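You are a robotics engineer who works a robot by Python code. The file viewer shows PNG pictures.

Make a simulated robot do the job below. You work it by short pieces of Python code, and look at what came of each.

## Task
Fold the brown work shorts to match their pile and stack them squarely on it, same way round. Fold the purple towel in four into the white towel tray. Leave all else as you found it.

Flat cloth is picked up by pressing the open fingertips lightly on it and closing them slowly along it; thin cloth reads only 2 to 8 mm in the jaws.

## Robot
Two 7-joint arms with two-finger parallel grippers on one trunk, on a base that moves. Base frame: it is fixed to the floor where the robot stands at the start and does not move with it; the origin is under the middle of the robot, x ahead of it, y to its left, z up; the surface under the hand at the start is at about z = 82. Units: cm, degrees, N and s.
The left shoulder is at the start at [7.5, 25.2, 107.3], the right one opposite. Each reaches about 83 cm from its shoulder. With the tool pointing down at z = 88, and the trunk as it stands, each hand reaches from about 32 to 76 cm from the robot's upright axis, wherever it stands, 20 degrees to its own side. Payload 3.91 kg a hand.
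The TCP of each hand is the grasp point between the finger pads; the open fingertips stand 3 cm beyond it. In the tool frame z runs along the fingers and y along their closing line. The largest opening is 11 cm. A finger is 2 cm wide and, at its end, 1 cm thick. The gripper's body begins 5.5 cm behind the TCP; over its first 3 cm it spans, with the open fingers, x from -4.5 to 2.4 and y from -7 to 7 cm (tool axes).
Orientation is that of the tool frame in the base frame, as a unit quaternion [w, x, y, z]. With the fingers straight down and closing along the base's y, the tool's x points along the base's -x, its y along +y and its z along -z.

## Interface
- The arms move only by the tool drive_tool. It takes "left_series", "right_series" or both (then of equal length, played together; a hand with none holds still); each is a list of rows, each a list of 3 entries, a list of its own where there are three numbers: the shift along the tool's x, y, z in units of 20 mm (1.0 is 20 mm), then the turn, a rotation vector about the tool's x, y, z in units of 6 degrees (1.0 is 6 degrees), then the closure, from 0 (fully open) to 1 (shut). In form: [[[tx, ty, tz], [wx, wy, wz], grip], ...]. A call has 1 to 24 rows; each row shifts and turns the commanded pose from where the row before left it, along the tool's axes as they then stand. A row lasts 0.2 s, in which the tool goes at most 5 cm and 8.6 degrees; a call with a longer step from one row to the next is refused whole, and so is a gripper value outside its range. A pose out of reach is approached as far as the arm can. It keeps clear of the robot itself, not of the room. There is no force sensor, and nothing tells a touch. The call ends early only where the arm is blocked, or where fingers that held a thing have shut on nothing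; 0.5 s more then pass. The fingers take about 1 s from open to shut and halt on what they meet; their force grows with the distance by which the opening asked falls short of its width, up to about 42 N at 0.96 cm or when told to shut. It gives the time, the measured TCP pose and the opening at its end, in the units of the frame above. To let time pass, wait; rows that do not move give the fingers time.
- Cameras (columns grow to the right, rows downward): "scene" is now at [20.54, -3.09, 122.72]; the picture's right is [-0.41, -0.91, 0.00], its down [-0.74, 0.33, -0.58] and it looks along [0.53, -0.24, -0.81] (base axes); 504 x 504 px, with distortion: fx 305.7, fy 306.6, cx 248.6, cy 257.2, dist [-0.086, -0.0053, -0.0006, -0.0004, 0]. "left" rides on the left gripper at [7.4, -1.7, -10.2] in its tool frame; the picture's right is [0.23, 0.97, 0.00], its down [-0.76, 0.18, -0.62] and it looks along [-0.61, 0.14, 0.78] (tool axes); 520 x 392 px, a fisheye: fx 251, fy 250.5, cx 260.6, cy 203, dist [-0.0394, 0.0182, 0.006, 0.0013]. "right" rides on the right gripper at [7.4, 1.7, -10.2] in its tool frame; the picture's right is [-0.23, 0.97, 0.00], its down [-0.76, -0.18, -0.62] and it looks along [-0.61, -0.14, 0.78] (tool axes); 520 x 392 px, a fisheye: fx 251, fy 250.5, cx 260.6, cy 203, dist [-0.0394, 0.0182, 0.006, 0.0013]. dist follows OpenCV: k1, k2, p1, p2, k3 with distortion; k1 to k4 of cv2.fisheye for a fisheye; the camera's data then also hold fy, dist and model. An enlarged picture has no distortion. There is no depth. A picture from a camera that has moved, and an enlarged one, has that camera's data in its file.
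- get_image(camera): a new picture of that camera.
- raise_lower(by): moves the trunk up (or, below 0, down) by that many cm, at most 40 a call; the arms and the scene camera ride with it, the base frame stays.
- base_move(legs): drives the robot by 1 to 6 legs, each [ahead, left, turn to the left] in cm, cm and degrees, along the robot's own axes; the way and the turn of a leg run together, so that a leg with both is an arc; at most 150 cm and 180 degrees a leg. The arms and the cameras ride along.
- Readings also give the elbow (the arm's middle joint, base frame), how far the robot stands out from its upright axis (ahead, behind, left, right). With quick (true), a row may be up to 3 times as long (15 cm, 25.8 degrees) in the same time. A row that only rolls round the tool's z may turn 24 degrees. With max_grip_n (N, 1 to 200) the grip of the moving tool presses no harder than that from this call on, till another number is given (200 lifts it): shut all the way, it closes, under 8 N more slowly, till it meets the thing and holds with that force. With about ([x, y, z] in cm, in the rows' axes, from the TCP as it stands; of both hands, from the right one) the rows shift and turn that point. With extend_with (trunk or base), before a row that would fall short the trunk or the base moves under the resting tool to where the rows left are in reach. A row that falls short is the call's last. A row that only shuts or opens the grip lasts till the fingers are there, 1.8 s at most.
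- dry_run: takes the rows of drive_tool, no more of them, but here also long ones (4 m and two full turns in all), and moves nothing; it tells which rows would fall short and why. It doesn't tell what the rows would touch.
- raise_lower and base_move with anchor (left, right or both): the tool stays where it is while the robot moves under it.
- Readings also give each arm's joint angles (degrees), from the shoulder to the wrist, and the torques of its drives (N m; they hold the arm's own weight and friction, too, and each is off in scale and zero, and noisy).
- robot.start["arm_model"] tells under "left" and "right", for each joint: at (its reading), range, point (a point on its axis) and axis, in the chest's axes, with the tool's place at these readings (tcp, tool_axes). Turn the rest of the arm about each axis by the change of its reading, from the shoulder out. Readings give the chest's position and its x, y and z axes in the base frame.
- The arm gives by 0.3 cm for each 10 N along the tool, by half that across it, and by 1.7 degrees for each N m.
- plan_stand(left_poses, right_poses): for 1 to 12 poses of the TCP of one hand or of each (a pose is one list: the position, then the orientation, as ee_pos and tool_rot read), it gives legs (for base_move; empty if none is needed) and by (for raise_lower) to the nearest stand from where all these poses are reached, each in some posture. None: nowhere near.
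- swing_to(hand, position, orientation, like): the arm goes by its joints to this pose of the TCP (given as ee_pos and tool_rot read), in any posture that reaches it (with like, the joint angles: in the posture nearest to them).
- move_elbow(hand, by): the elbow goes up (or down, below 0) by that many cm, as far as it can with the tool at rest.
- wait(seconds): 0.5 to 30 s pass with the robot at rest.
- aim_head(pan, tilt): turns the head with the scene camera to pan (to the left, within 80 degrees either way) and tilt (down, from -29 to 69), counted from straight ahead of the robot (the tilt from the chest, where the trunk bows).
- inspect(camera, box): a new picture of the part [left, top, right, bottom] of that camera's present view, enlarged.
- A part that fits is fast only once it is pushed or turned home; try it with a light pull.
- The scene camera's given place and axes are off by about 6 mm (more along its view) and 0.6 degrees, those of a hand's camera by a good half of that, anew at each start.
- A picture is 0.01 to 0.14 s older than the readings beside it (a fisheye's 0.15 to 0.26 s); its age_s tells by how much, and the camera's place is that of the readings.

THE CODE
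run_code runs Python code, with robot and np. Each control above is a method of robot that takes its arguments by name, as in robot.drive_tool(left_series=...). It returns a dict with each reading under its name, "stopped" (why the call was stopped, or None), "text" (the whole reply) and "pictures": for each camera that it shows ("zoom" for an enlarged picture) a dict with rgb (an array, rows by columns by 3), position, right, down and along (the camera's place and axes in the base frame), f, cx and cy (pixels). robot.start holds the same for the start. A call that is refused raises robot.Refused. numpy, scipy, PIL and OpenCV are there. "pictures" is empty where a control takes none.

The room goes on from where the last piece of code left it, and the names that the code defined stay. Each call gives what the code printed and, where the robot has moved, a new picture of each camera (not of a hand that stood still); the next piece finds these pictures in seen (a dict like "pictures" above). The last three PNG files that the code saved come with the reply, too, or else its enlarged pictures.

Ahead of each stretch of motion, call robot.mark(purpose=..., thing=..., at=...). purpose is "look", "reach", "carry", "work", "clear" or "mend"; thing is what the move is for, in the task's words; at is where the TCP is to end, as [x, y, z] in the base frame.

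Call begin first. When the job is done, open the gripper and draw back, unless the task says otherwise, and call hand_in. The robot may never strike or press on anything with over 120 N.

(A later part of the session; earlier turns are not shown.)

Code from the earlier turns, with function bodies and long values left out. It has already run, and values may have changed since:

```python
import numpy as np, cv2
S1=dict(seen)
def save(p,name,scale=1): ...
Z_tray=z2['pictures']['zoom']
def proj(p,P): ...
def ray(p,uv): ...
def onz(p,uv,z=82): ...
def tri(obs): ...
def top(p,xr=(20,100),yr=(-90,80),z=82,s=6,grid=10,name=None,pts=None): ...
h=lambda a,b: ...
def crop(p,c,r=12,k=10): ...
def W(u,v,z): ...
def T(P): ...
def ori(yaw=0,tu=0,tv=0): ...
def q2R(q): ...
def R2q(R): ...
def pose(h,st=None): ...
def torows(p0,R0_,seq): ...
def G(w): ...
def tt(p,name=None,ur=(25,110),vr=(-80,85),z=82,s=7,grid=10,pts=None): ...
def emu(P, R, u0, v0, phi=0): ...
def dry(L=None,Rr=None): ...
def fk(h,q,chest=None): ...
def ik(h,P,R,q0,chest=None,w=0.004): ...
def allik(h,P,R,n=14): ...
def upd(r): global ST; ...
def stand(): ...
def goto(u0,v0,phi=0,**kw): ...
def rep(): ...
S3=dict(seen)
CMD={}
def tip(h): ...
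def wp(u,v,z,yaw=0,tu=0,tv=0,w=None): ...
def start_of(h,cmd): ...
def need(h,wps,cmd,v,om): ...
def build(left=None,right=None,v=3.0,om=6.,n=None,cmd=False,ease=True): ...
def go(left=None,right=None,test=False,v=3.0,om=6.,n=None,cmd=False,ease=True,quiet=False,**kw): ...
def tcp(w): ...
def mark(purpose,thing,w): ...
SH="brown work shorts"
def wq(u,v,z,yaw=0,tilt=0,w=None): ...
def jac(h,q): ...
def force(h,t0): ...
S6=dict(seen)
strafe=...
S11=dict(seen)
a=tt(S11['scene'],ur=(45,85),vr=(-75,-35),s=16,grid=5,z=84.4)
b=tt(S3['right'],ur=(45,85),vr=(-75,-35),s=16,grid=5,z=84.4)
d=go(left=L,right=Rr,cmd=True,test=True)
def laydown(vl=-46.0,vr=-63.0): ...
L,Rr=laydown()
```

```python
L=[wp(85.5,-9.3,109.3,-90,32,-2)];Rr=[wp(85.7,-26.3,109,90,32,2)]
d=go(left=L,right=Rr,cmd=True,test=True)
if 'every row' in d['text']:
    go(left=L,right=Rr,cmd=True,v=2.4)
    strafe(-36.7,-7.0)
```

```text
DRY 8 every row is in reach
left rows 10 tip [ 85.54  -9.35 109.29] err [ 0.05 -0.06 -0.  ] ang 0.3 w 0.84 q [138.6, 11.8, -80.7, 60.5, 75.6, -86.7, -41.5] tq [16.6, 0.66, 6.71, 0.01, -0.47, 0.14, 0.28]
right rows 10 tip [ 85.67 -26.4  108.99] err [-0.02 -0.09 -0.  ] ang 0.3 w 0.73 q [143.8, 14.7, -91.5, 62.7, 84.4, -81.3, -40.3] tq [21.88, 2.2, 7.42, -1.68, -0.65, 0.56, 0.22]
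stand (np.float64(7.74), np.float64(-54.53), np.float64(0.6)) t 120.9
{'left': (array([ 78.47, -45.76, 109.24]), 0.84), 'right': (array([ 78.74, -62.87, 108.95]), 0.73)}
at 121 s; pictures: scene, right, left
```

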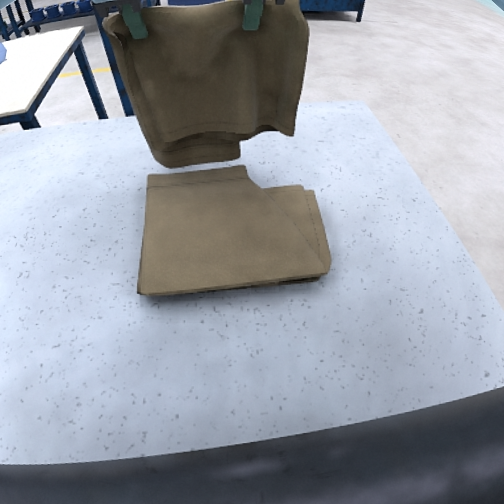

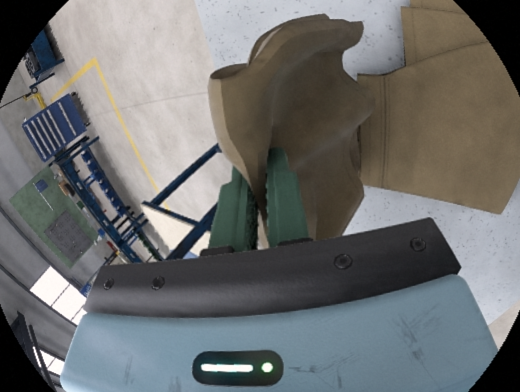

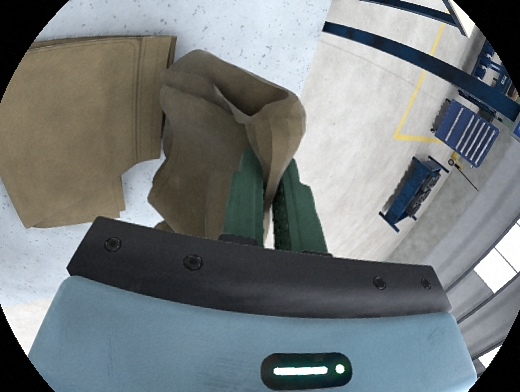

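```python
S13=dict(seen)
def onu(p,uv,u):
    d=T(ray(p,uv));o=T(p['position']); return o+d*((u-o[0])/d[:,:1])
print(T(onz(S13['scene'],[(139,292),(330,269),(148,174),(245,165)],84.4)))
print('hang',onu(S13['scene'],[(160,166),(200,164),(240,159),(295,134),(160,142),(104,20),(309,20)],80))
a=tt(S13['scene'],ur=(45,85),vr=(-75,-35),s=14,grid=5,z=84.4);b=tt(S13['left'],ur=(45,85),vr=(-75,-35),s=14,grid=5,z=84.4);c=tt(S13['right'],ur=(45,85),vr=(-75,-35),s=14,grid=5,z=84.4)
save(np.hstack([a,b,c]),'a.png')
Zc=robot.inspect(camera='scene',box=[95,0,325,200])['pictures']['zoom'];save(Zc,'b.png',2)
```

```text
[[ 51.19 -42.3   84.4 ]
 [ 51.5  -70.4   84.4 ]
 [ 76.94 -41.96  84.4 ]
 [ 76.98 -60.73  84.4 ]]
hang [[ 80.   -43.95  83.65]
 [ 80.   -51.92  83.23]
 [ 80.   -60.07  83.61]
 [ 80.   -70.9   88.5 ]
 [ 80.   -45.16  89.07]
 [ 80.   -41.56 109.7 ]
 [ 80.   -70.84 107.99]]
at 122 s; pictures: a.png, b.png
```

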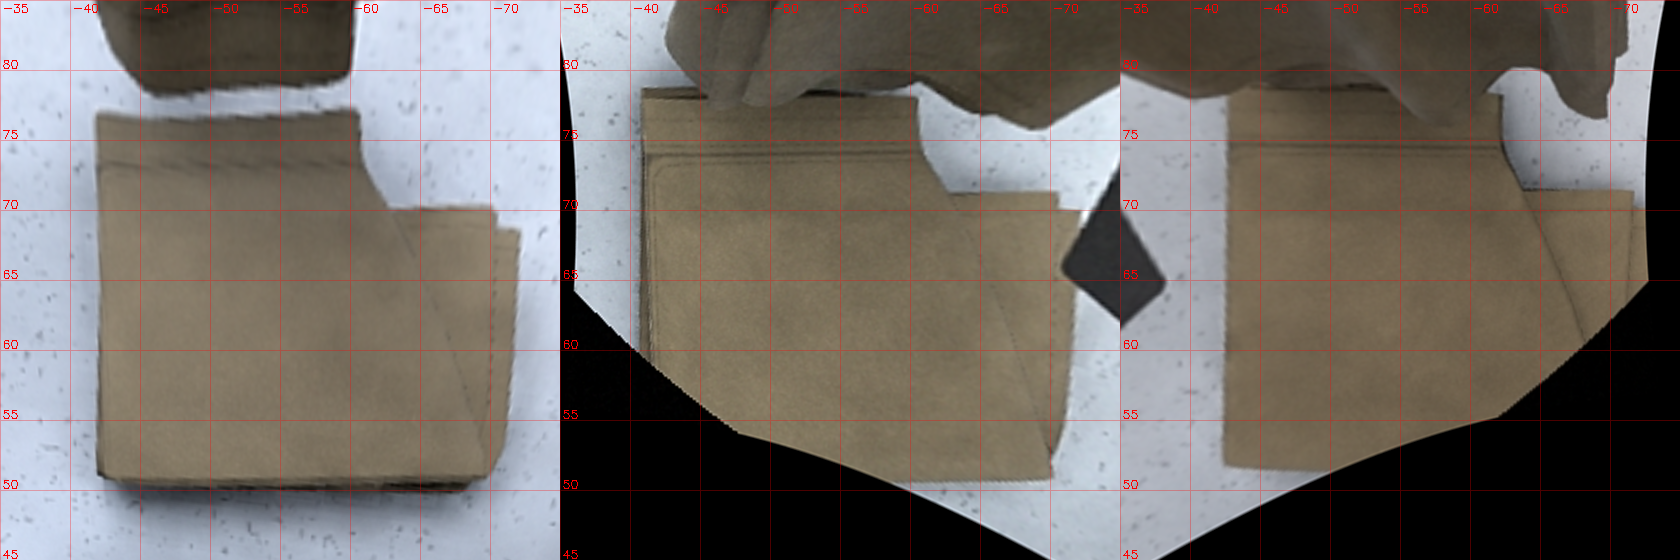

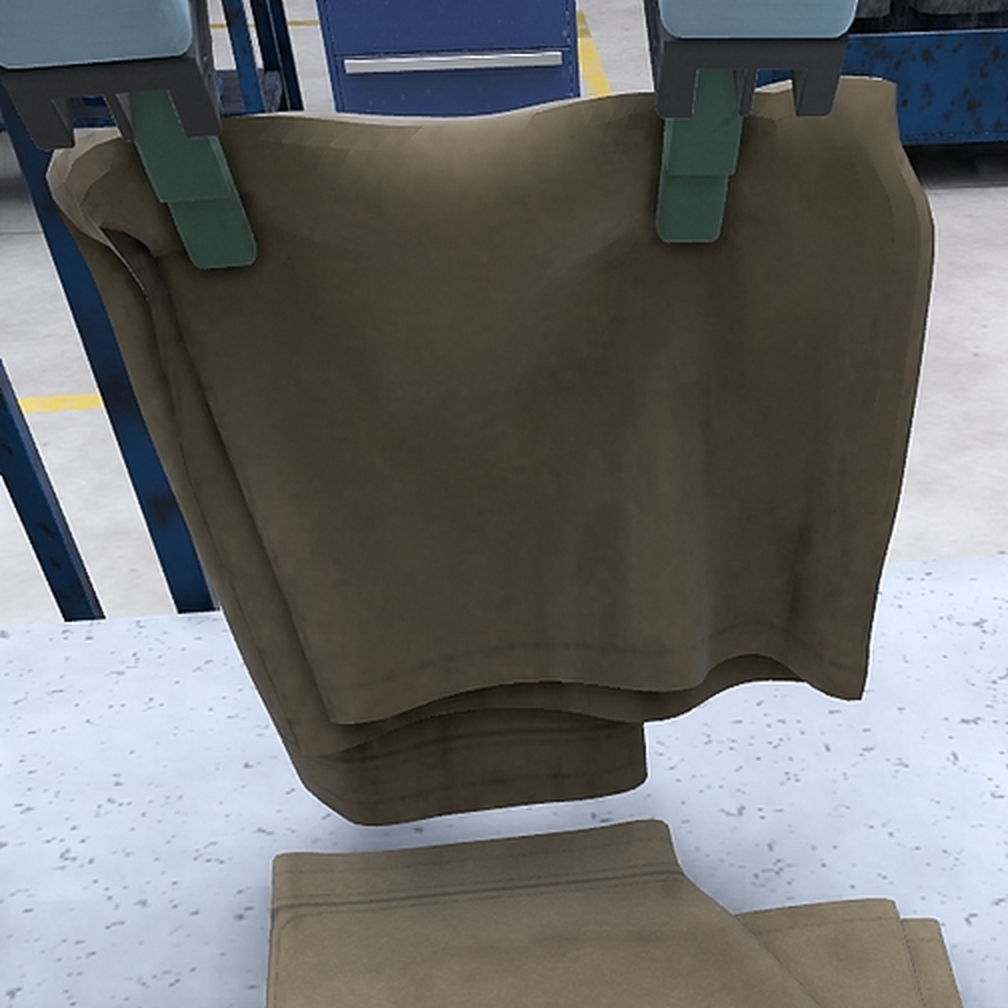

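```python
prof=[(74.8,106.5,35),(70.2,102,39),(63.2,94.7,46),(57.6,89,52),(54.7,86.8,56)]
L=[wp(u,-45.9,z+.15,-90,t,-2) for u,z,t in prof];Rr=[wp(u+.2,-63.1,z-.15,90,t,2) for u,z,t in prof]
d=go(left=L,right=Rr,cmd=True,test=True)
if 'every row' in d['text']: go(left=L,right=Rr,cmd=True,v=1.8)
```

```text
DRY 12 every row is in reach
left rows 20 tip [ 54.56 -46.03  87.12] err [-0.14 -0.11  0.16] ang 0.5 w 0.84 q [117.9, 26.6, -104.7, 139.1, 22.9, -102.6, 21.6] tq [9.83, 0.73, 5.4, 1.32, -0.07, -0.71, 0.23]
right rows 20 tip [ 54.86 -63.11  86.63] err [-0.04 -0.02 -0.03] ang 0.3 w 0.73 q [127.4, 25.3, -114.5, 139.8, 26.4, -99.0, 31.6] tq [14.84, 1.33, 6.51, 0.62, -0.57, -0.65, 0.13]
at 127 s; pictures: scene, right, left
```

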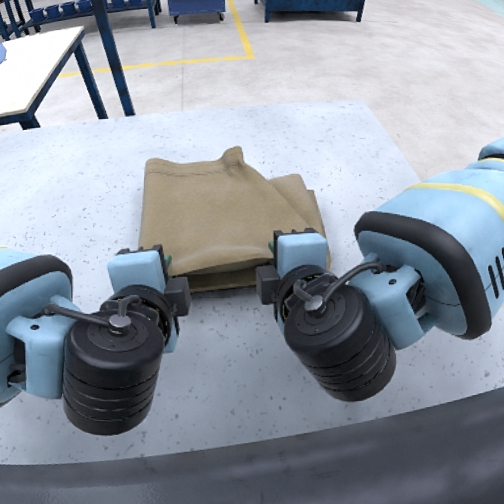

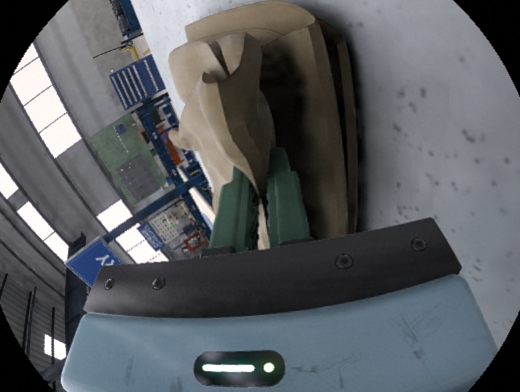

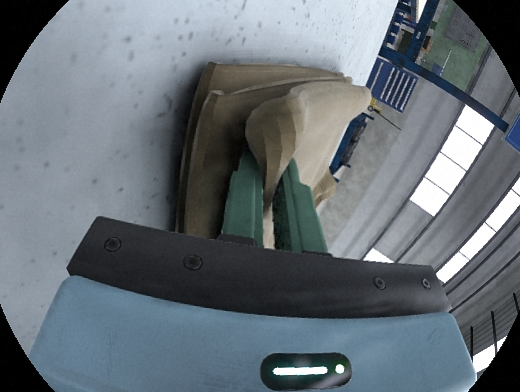

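```python
S14=dict(seen)
out=[]
for z in (85.5,87):
    pts=[(51.2,-42.3),(51.5,-70.4),(77,-42),(77,-60.7),(70.4,-70.2)]
    out.append(tt(S14['scene'],ur=(45,88),vr=(-78,-35),s=14,grid=5,z=z,pts=pts))
save(np.hstack(out),'a.png')
Zc=robot.inspect(camera='scene',box=[125,125,345,310])['pictures']['zoom'];save(Zc,'b.png',2)
X,e=tri([(S14['scene'],(147,160)),(S14['left'],(368,88))]);print('waist left',T(X),e)
X,e=tri([(S14['scene'],(236,147)),(S14['right'],(169,133))]);print('waist right',T(X),e)
```

```text
waist left [ 77.95 -41.76  87.26] [0.74, 0.74]
waist right [ 79.75 -59.96  87.17] [0.74, 0.74]
at 127 s; pictures: a.png, b.png
```

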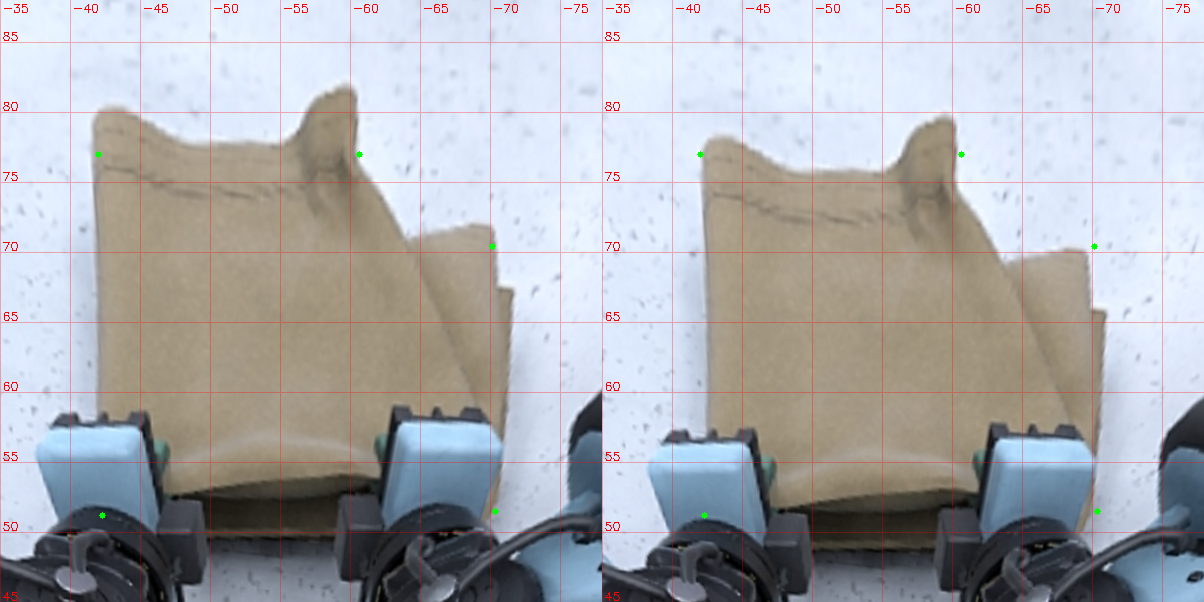

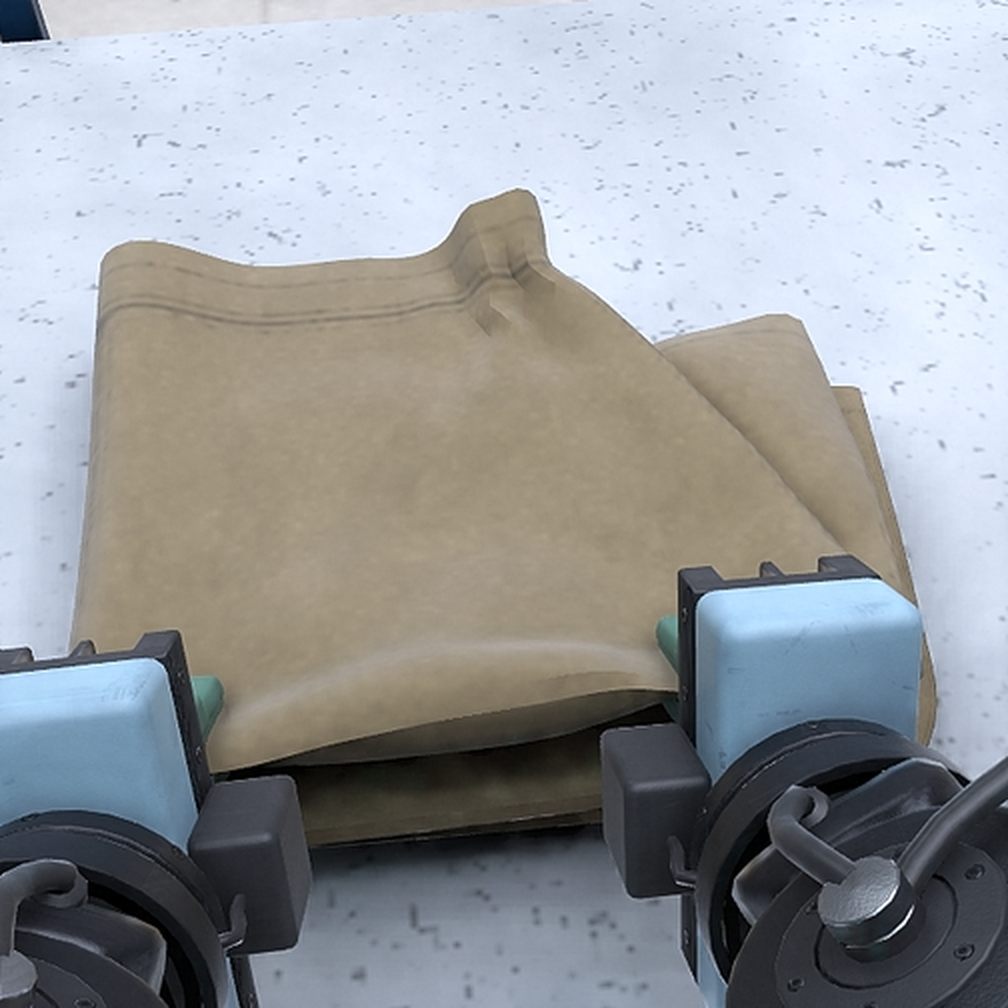

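```python
mark("clear",SH,wp(48,-54,96,90,20))
prof1=[(55.7,88.3,56,5)]
prof2=[(52.5,87.9,49,5),(49.7,88.1,41,5),(47.8,91,32,5),(47.5,97,22,6)]
mk=lambda prof:([wp(u,-45.9,z+.15,-90,t,-2,w) for u,z,t,w in prof],[wp(u+.2,-63.1,z-.15,90,t,2,w) for u,z,t,w in prof])
L,Rr=mk(prof1+prof2)
d=go(left=L,right=Rr,cmd=True,test=True)
if 'every row' in d['text']:
    L,Rr=mk(prof1); go(left=L,right=Rr,cmd=True,n=5,ease=False)
    L,Rr=mk(prof2); go(left=L,right=Rr,cmd=True,v=1.8,om=4)
```

```text
DRY 8 every row is in reach
left rows 5 tip [ 55.65 -46.05  88.47] err [-0.05 -0.16  0.01] ang 0.2 w 4.98 q [119.3, 26.9, -102.5, 137.8, 25.6, -102.0, 19.9] tq [10.88, -0.72, 6.47, 1.03, -0.7, -0.41, 0.24]
right rows 5 tip [ 55.86 -63.14  88.07] err [-0.04 -0.05 -0.08] ang 0.2 w 5.04 q [129.1, 26.6, -112.4, 139.0, 28.9, -97.3, 29.4] tq [15.11, 1.32, 6.63, 0.87, -0.85, -0.39, 0.2]
left rows 11 tip [ 47.48 -45.9   97.21] err [-0.02 -0.    0.06] ang 0.2 w 5.88 q [132.0, 29.1, -78.0, 133.1, 86.5, -99.4, 12.6] tq [10.48, -2.17, 6.08, -0.8, -0.35, -0.29, 0.28]
right rows 11 tip [ 47.66 -63.14  96.81] err [-0.04 -0.05 -0.04] ang 0.1 w 5.85 q [138.8, 32.3, -85.1, 134.6, 88.5, -92.9, 13.5] tq [13.81, 0.88, 7.4, -2.55, -0.3, 0.06, 0.11]
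at 131 s; pictures: scene, right, left
```

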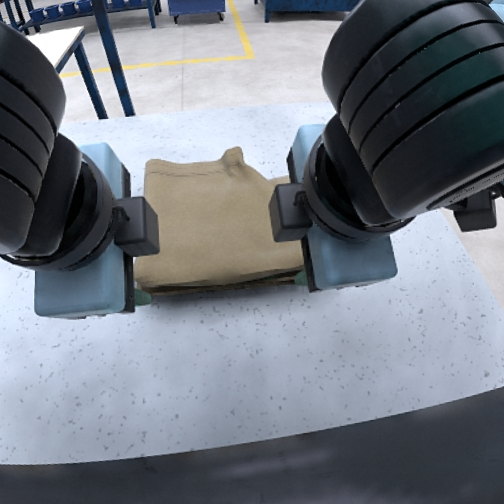

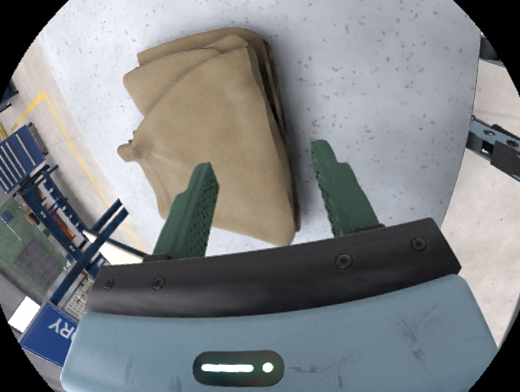

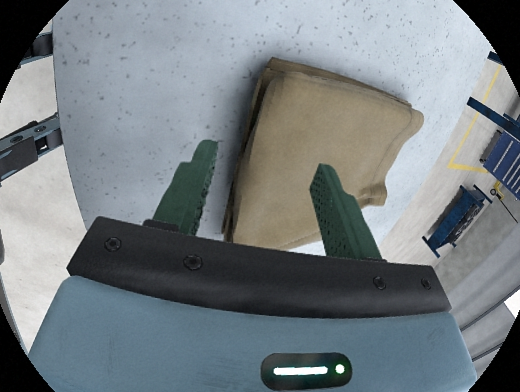

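```python
L=[wp(54,-27,100,-30,8,0,9)];Rr=[wp(54,-82,100,30,8,0,9)]
d=go(left=L,right=Rr,cmd=True,test=True,om=7)
if 'every row' in d['text']: go(left=L,right=Rr,cmd=True,v=3,om=7)
Zc=robot.inspect(camera='scene',box=[125,125,345,310])['pictures']['zoom'];save(Zc,'b.png',2)
Zd=robot.inspect(camera='left',box=[0,60,260,320])['pictures']['zoom'];save(Zd,'a.png',1.5)
Ze=robot.inspect(camera='right',box=[260,60,520,320])['pictures']['zoom'];save(Ze,'c.png',1.5)
```

```text
DRY 10 every row is in reach
left rows 10 tip [ 54.  -27.1 100. ] err [ 0.  -0.1 -0. ] ang 0.2 w 9.1 q [130.7, 56.3, -74.4, 116.2, 98.1, -104.2, 30.0] tq [10.65, -3.03, 6.91, -0.85, -0.13, -0.22, 0.22]
right rows 10 tip [ 53.97 -82.07  99.97] err [-0.03 -0.07 -0.03] ang 0.2 w 8.88 q [139.0, 59.8, -84.2, 117.5, 100.6, -100.3, 29.6] tq [13.44, -1.9, 7.58, -1.61, -0.21, 0.13, 0.18]
at 134 s; pictures: scene, right, left, b.png, a.png, c.png
```

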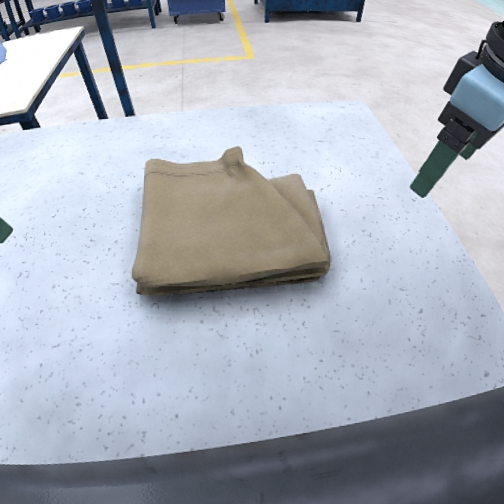

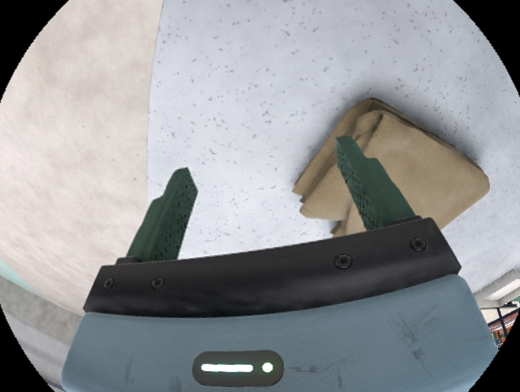

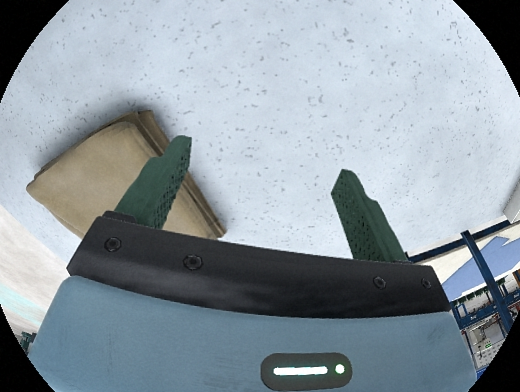

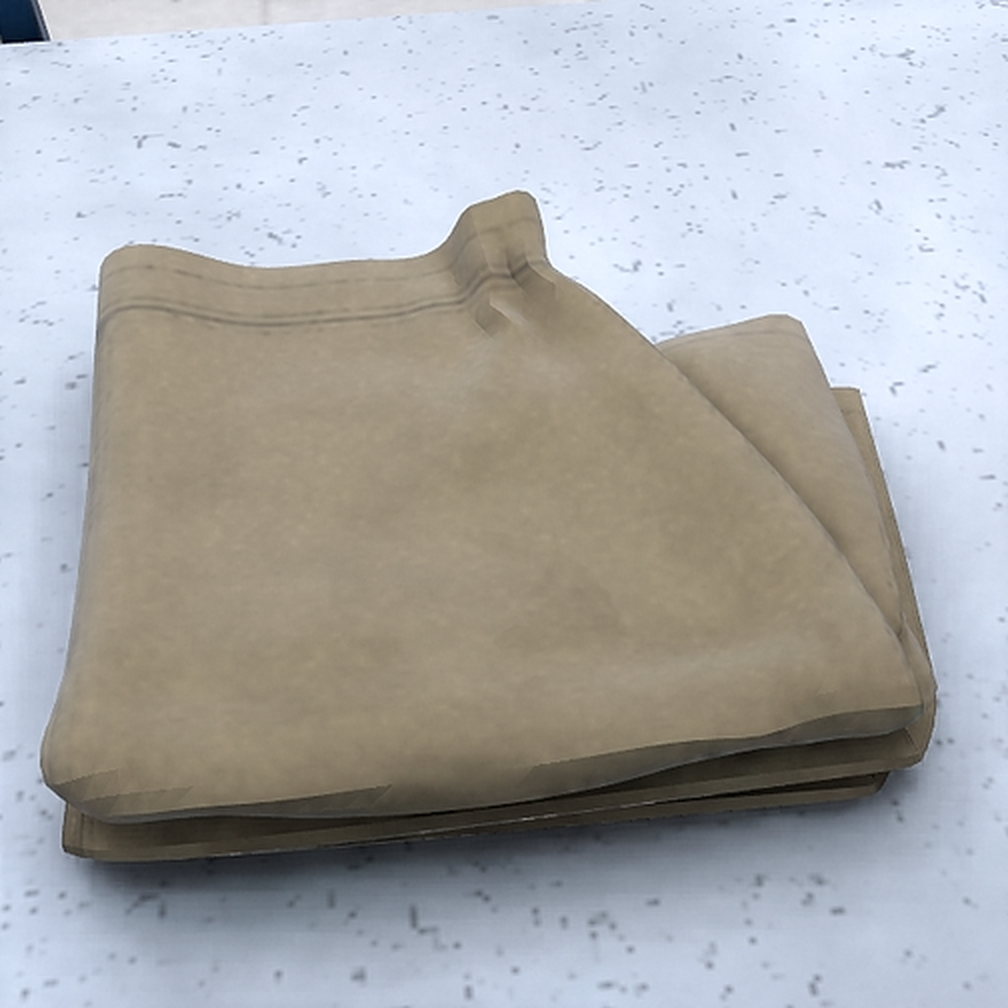

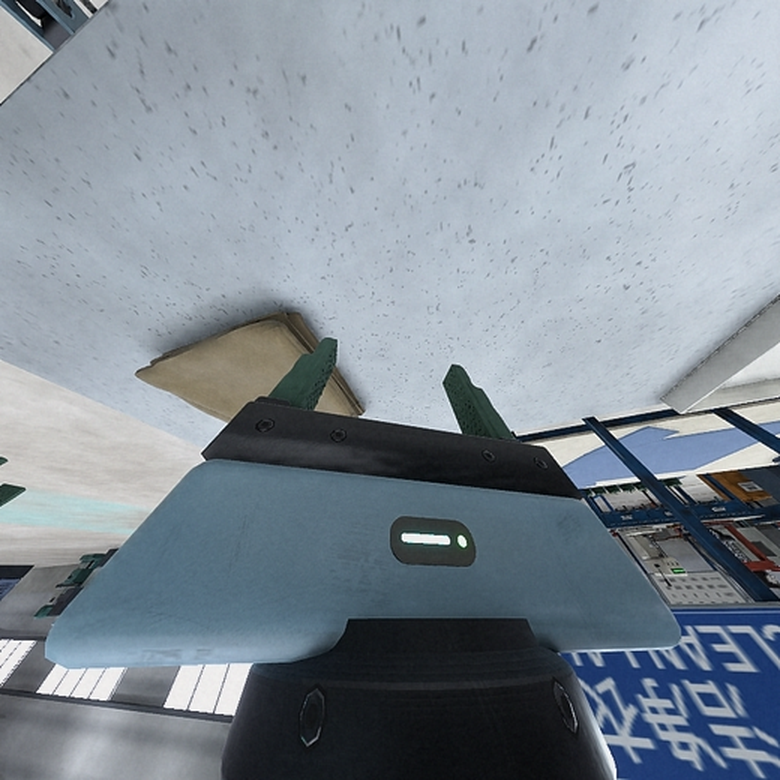

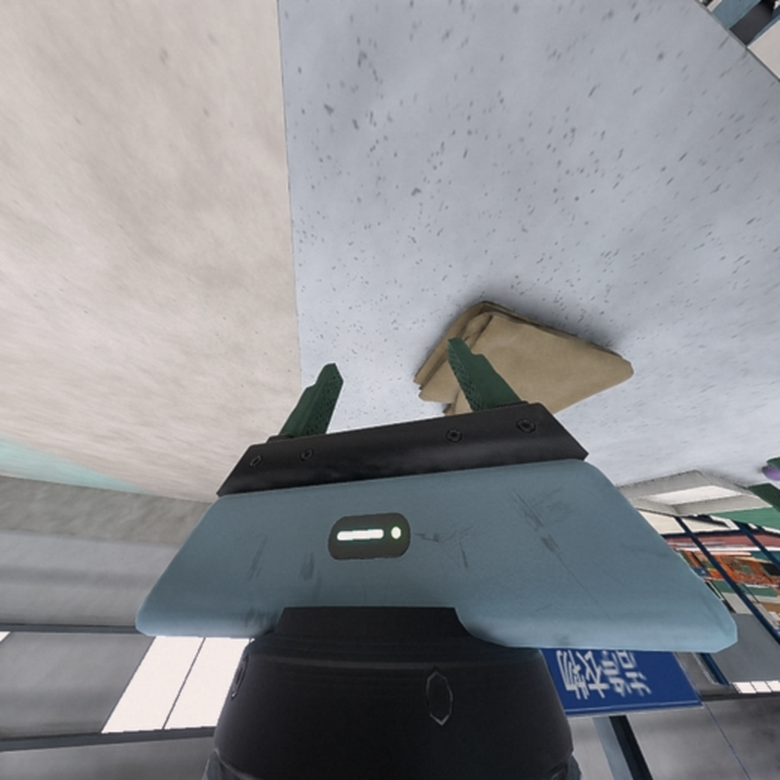

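```python
print('feet',T(onz(S1['scene'],[(146,345),(108,308)],0)))
print('tray base',T(onz(Z_tray,[(47,256),(394,405)],81.8)))
print('tray rim',[T(onz(Z_tray,[(38,210),(214,134),(401,355)],z)) for z in (86,87,88)])
print('tray floor far-left',T(onz(Z_tray,[(210,175)],82.2)))
print('table corner',T(onz(S1['scene'],[(30,192)],81.8)))
print('tray right side',T(onz(S6['scene'],[(36,235),(71,150)],81.8)))
save(S1['scene']['rgb'][150:400,0:250],'a.png',3)
```

```text
feet [[ 33.17  76.51   0.  ]
 [ 33.01 105.02   0.  ]]
tray base [[73.56 76.48 81.8 ]
 [74.29 33.71 81.8 ]]
tray rim [array([[ 74.33,  77.68,  86.  ],
       [101.92,  76.84,  86.  ],
       [ 75.06,  34.32,  86.  ]]), array([[72.86, 75.81, 87.  ],
       [99.71, 74.99, 87.  ],
       [73.57, 33.61, 87.  ]]), array([[71.39, 73.94, 88.  ],
       [97.5 , 73.14, 88.  ],
       [72.08, 32.9 , 88.  ]])]
tray floor far-left [[99.91 75.82 82.2 ]]
table corner [[29.25 81.48 81.8 ]]
tray right side [[73.95 34.68 81.8 ]
 [98.98 33.56 81.8 ]]
at 134 s; pictures: a.png
```

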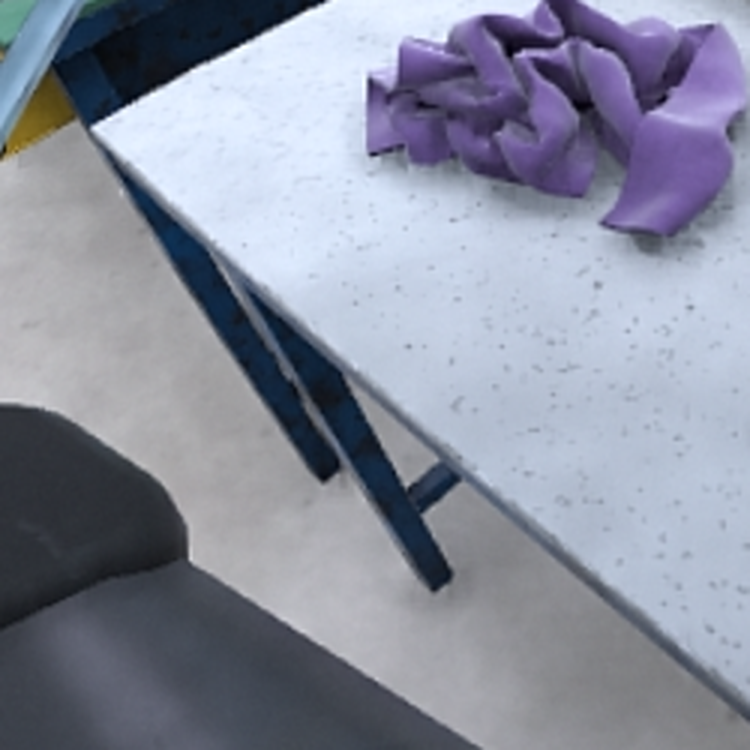

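```python
TW="purple towel"
mark("reach",TW,wp(55,55,86))
goto(7.7,39)
upd(robot.aim_head(pan=20,tilt=54))
for h_ in CMD: CMD[h_]=pose(h_)
rep()
```

```text
stand (np.float64(8.62), np.float64(39.67), np.float64(-0.3)) t 142.4
left [ 55.07  65.91 103.02] z [ 0.14 -0.   -0.99] y [0.52 0.85 0.07] w 9.1 [130.8, 56.3, -74.4, 116.2, 98.1, -104.3, 30.0] elb [ 37.01  90.69 111.4 ]
right [ 53.69  10.97 102.93] z [ 0.14 -0.01 -0.99] y [-0.47  0.88 -0.07] w 8.88 [139.0, 59.8, -84.2, 117.6, 100.6, -100.3, 29.6] elb [ 33.69 -13.   113.4 ]
t 143.7 stand (np.float64(8.62), np.float64(39.68), np.float64(-0.3)) chest [ 14.25  39.66 108.35]
at 144 s; pictures: scene, right, left
```

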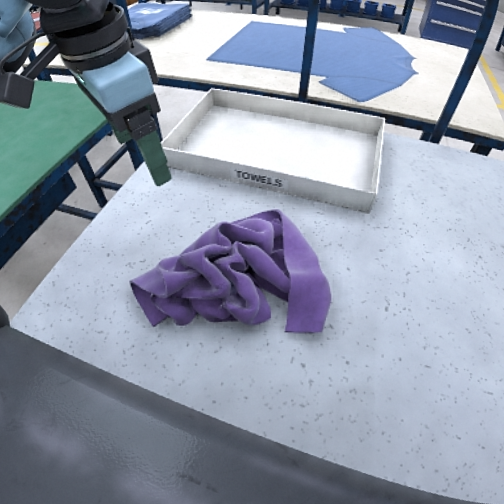

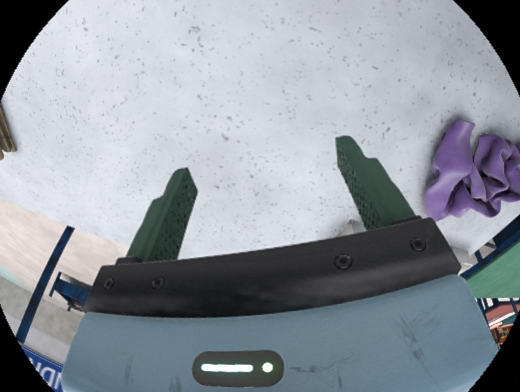

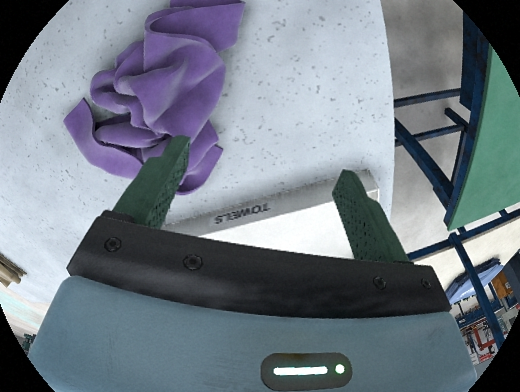

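```python
S15=dict(seen)
Z1=robot.inspect(camera='scene',box=[122,170,342,370])['pictures']['zoom'];save(Z1,'a.png',2.2)
Z2=robot.inspect(camera='left',box=[60,0,255,200])['pictures']['zoom'];save(Z2,'b.png',2)
Z3=robot.inspect(camera='right',box=[415,110,520,230])['pictures']['zoom'];save(Z3,'c.png',2)
```

```text
at 144 s; pictures: a.png, b.png, c.png
```

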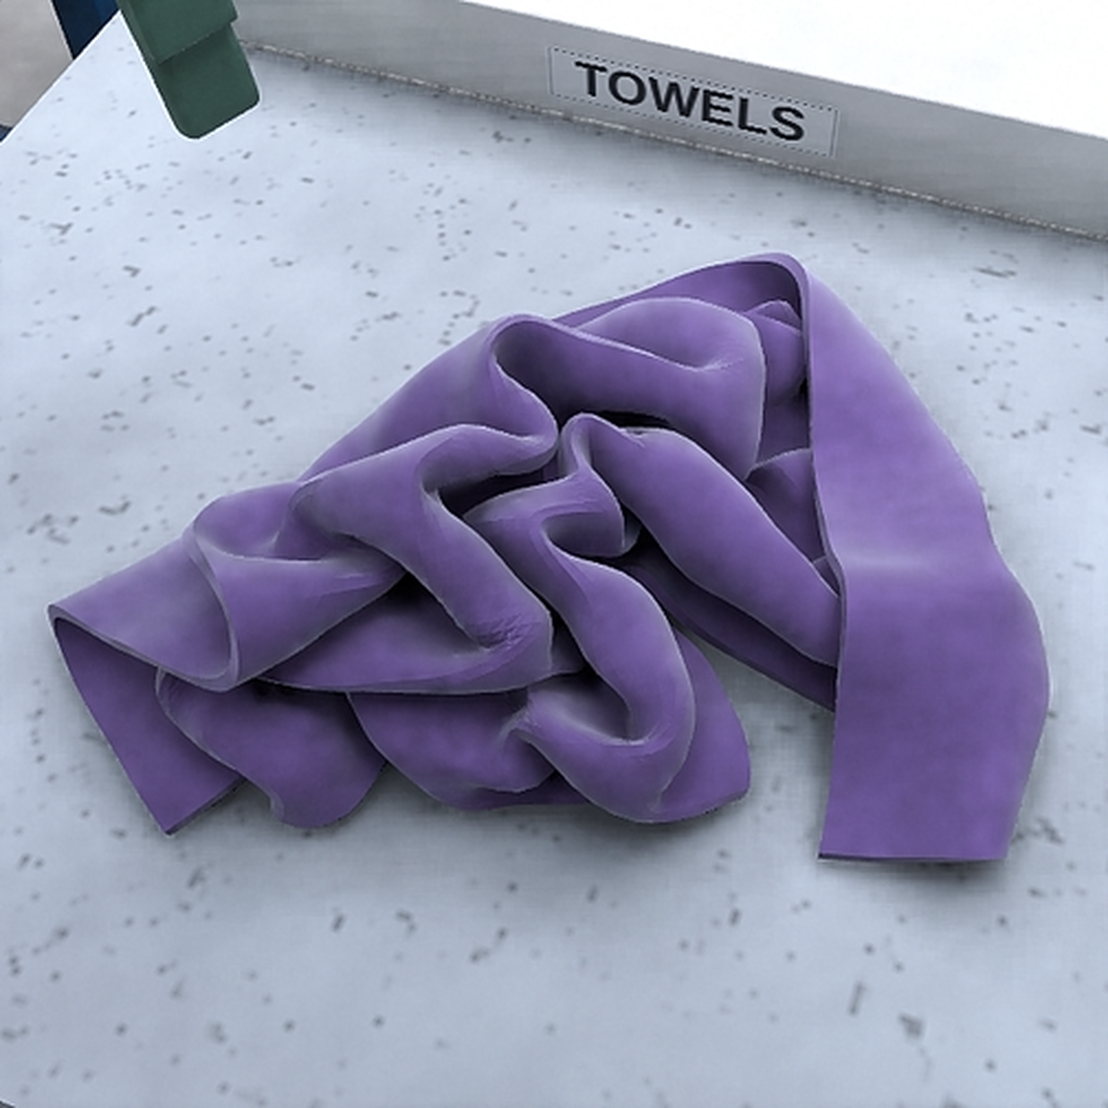

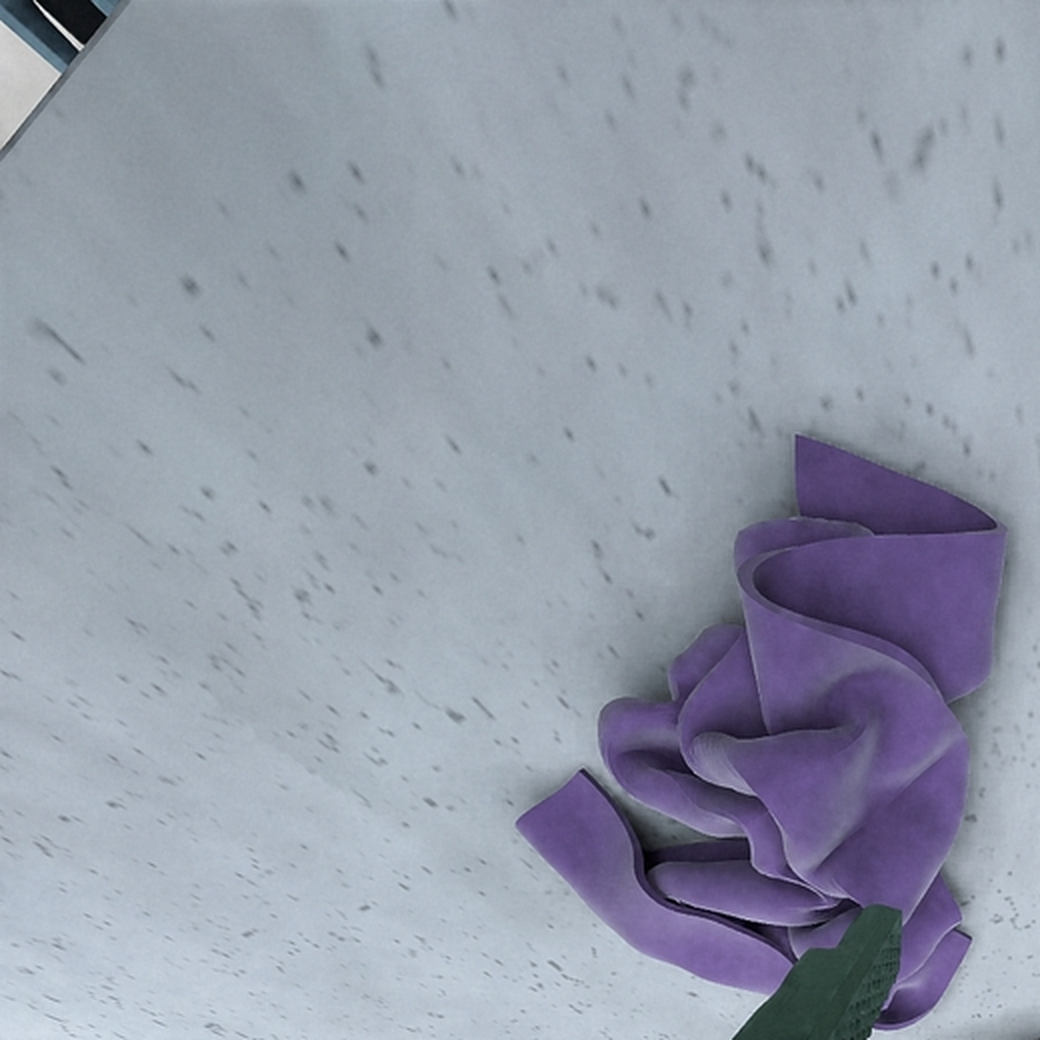

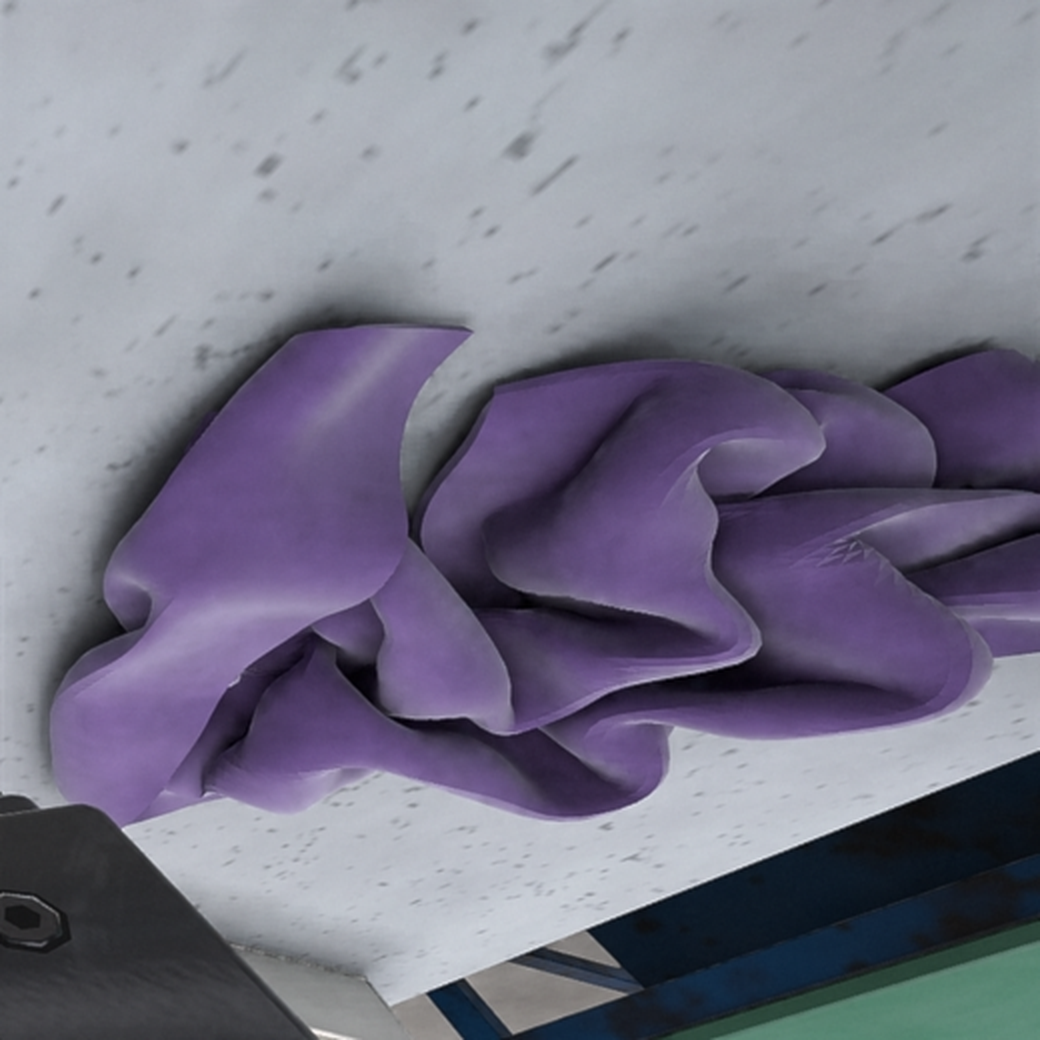

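```python
Z4=robot.inspect(camera='left',box=[150,110,240,205])['pictures']['zoom'];save(Z4,'a.png',2)
Z5=robot.inspect(camera='scene',box=[215,195,305,275])['pictures']['zoom'];save(Z5,'b.png',2)
k=lambda a,b,s:(a/s-.25,b/s-.25)
for n,o in dict(A=[(Z1,k(820,857,2.2)),(Z2,k(583,770,2)),(Z3,k(472,332,2))],A2=[(Z1,k(1003,858,2.2)),(Z2,k(516,824,2)),(Z3,k(297,335,2))],C=[(Z1,k(170,833,2.2)),(Z2,k(797,435,2))],C2=[(Z1,k(52,608,2.2)),(Z2,k(1003,528,2))],bend=[(Z1,k(845,580,2.2)),(Z2,k(655,890,2)),(Z3,k(385,585,2))]).items():
    X,e=tri(o);print(n,T(X),e)
for z in (82,83,84,85): print(z,T(onz(Z2,[k(970,937,2),k(960,922,2)],z)))
print(T(onz(Z1,[k(790,258,2.2)],85)),T(onz(Z1,[k(790,258,2.2)],86)))
a=tt(S15['scene'],ur=(38,78),vr=(32,75),s=16,grid=5,z=83.5);b=tt(S15['left'],ur=(38,78),vr=(32,75),s=16,grid=5,z=83.5)
save(np.hstack([a,b]),'c.png')
```

```text
A [46.93 43.17 82.55] [0.68, 0.32, 0.49]
A2 [48.1  38.04 83.26] [0.4, 0.13, 0.52]
C [41.27 61.09 81.05] [0.13, 0.13]
C2 [46.23 67.8  82.36] [0.19, 0.19]
bend [52.99 44.5  86.68] [0.35, 0.38, 0.52]
82 [[64.01 58.04 82.  ]
 [62.65 57.91 82.  ]]
83 [[63.42 58.39 83.  ]
 [62.11 58.26 83.  ]]
84 [[62.84 58.73 84.  ]
 [61.57 58.61 84.  ]]
85 [[62.26 59.08 85.  ]
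 [61.04 58.96 85.  ]]
[[66.2  49.49 85.  ]] [[65.22 49.29 86.  ]]
at 144 s; pictures: a.png, b.png, c.png
```

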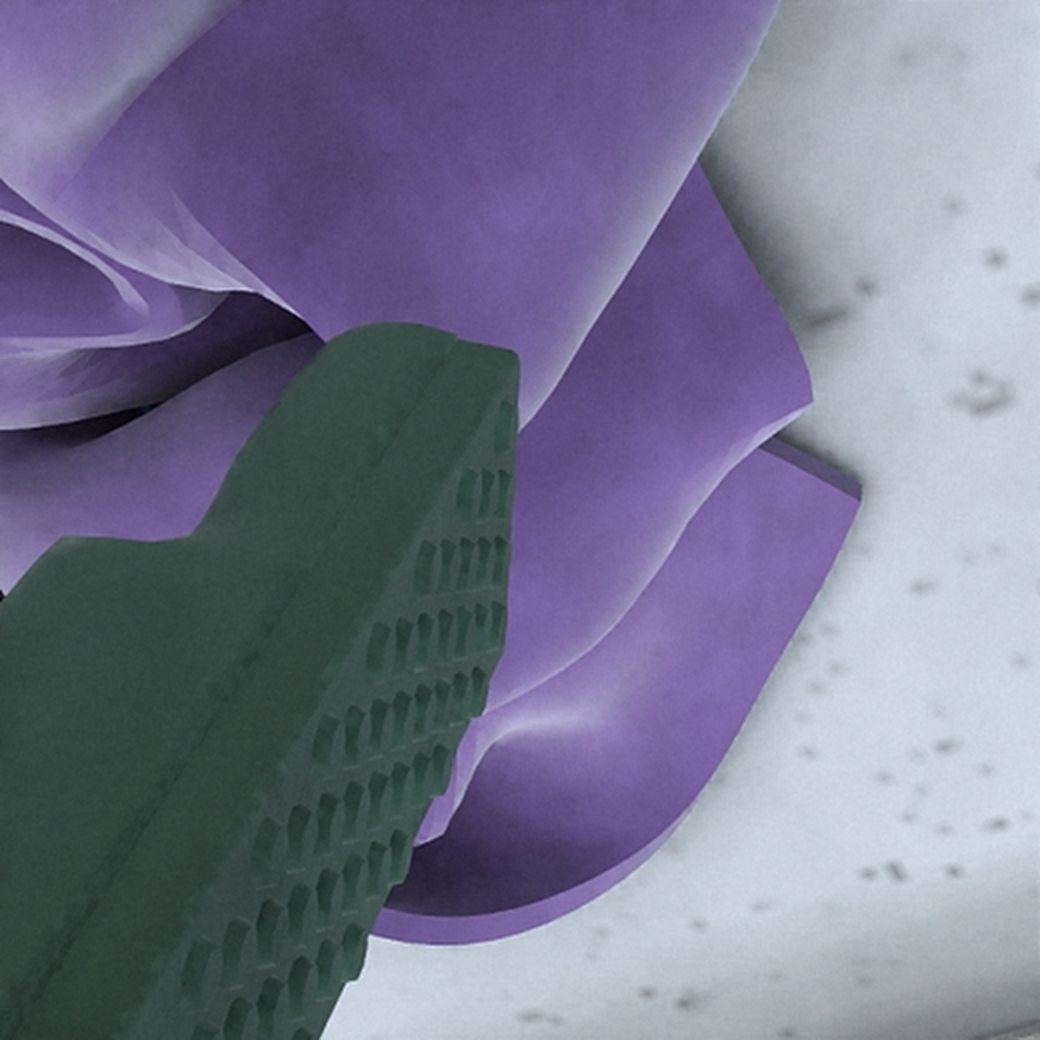

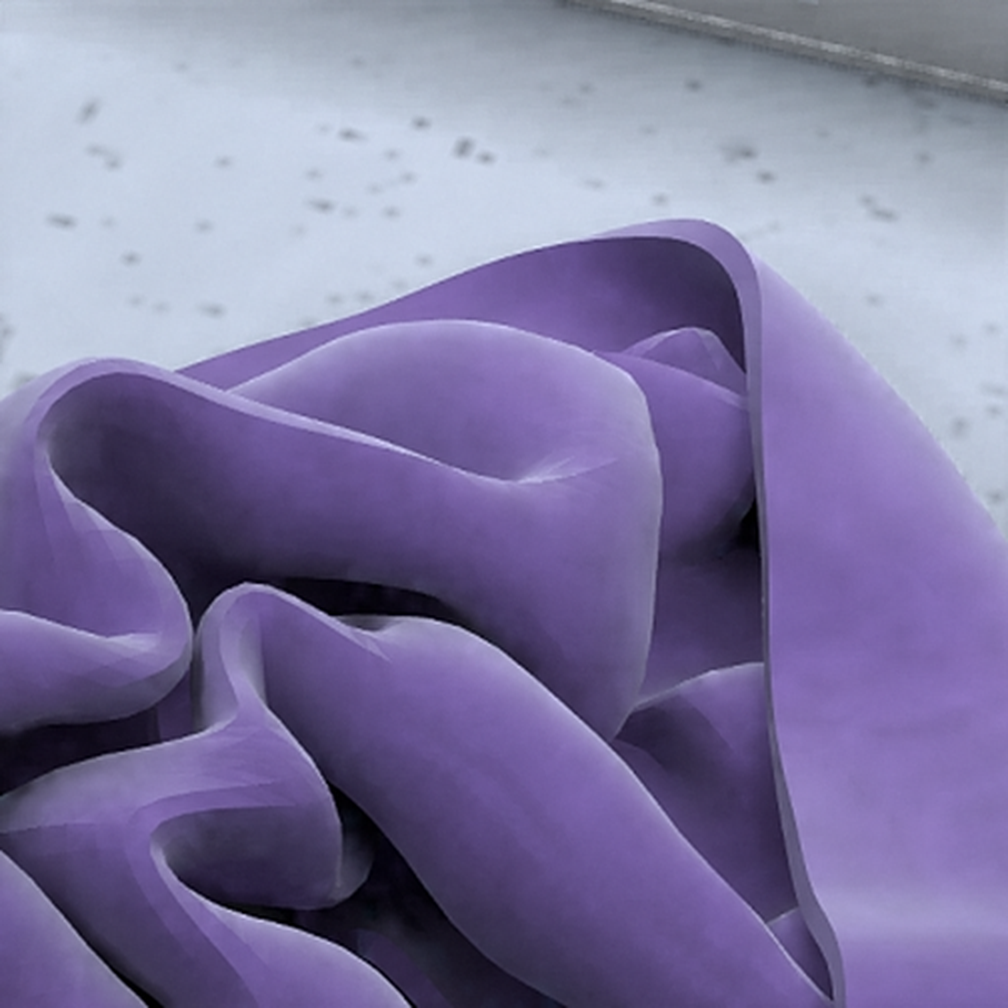

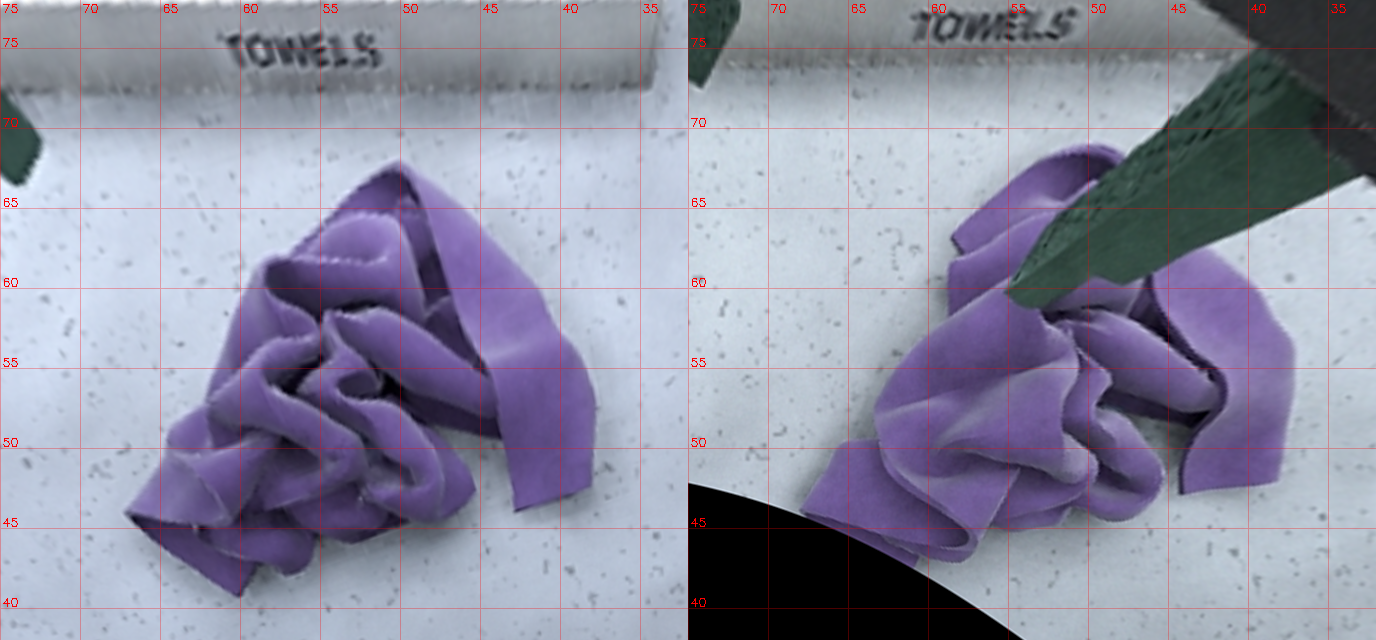

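```python
mark("reach",TW,wp(64.5,56.5,82.2,-50))
L=[wp(62,61,95,-45,2,0,6),wp(65.5,57.5,89,-50,0,0,4.5)]
Rr=[wp(50,32,96,16,2,0,6),wp(48,41.5,90,12,0,0,5)]
d=go(left=L,right=Rr,test=True)
if 'every row' in d['text']: go(left=L,right=Rr,v=3)
Z4=robot.inspect(camera='left',box=[170,40,370,240])['pictures']['zoom'];save(Z4,'a.png',2)
Z5=robot.inspect(camera='right',box=[160,20,380,240])['pictures']['zoom'];save(Z5,'b.png',2)
```

```text
DRY 13 every row is in reach
left rows 13 tip [65.48 57.52 88.97] err [-0.03  0.01 -0.03] ang 0.2 w 4.4 q [120.7, 34.3, -82.4, 88.9, 89.0, -97.1, 5.3] tq [15.0, -2.07, 8.13, 0.68, 0.19, -0.23, 0.27]
right rows 13 tip [47.96 41.49 89.97] err [-0.05  0.   -0.03] ang 0.2 w 5.07 q [131.6, 10.9, -91.7, 108.3, 99.4, -87.3, 84.3] tq [16.1, 2.34, 8.48, -0.85, 0.0, 0.12, 0.12]
at 147 s; pictures: scene, right, left, a.png, b.png
```

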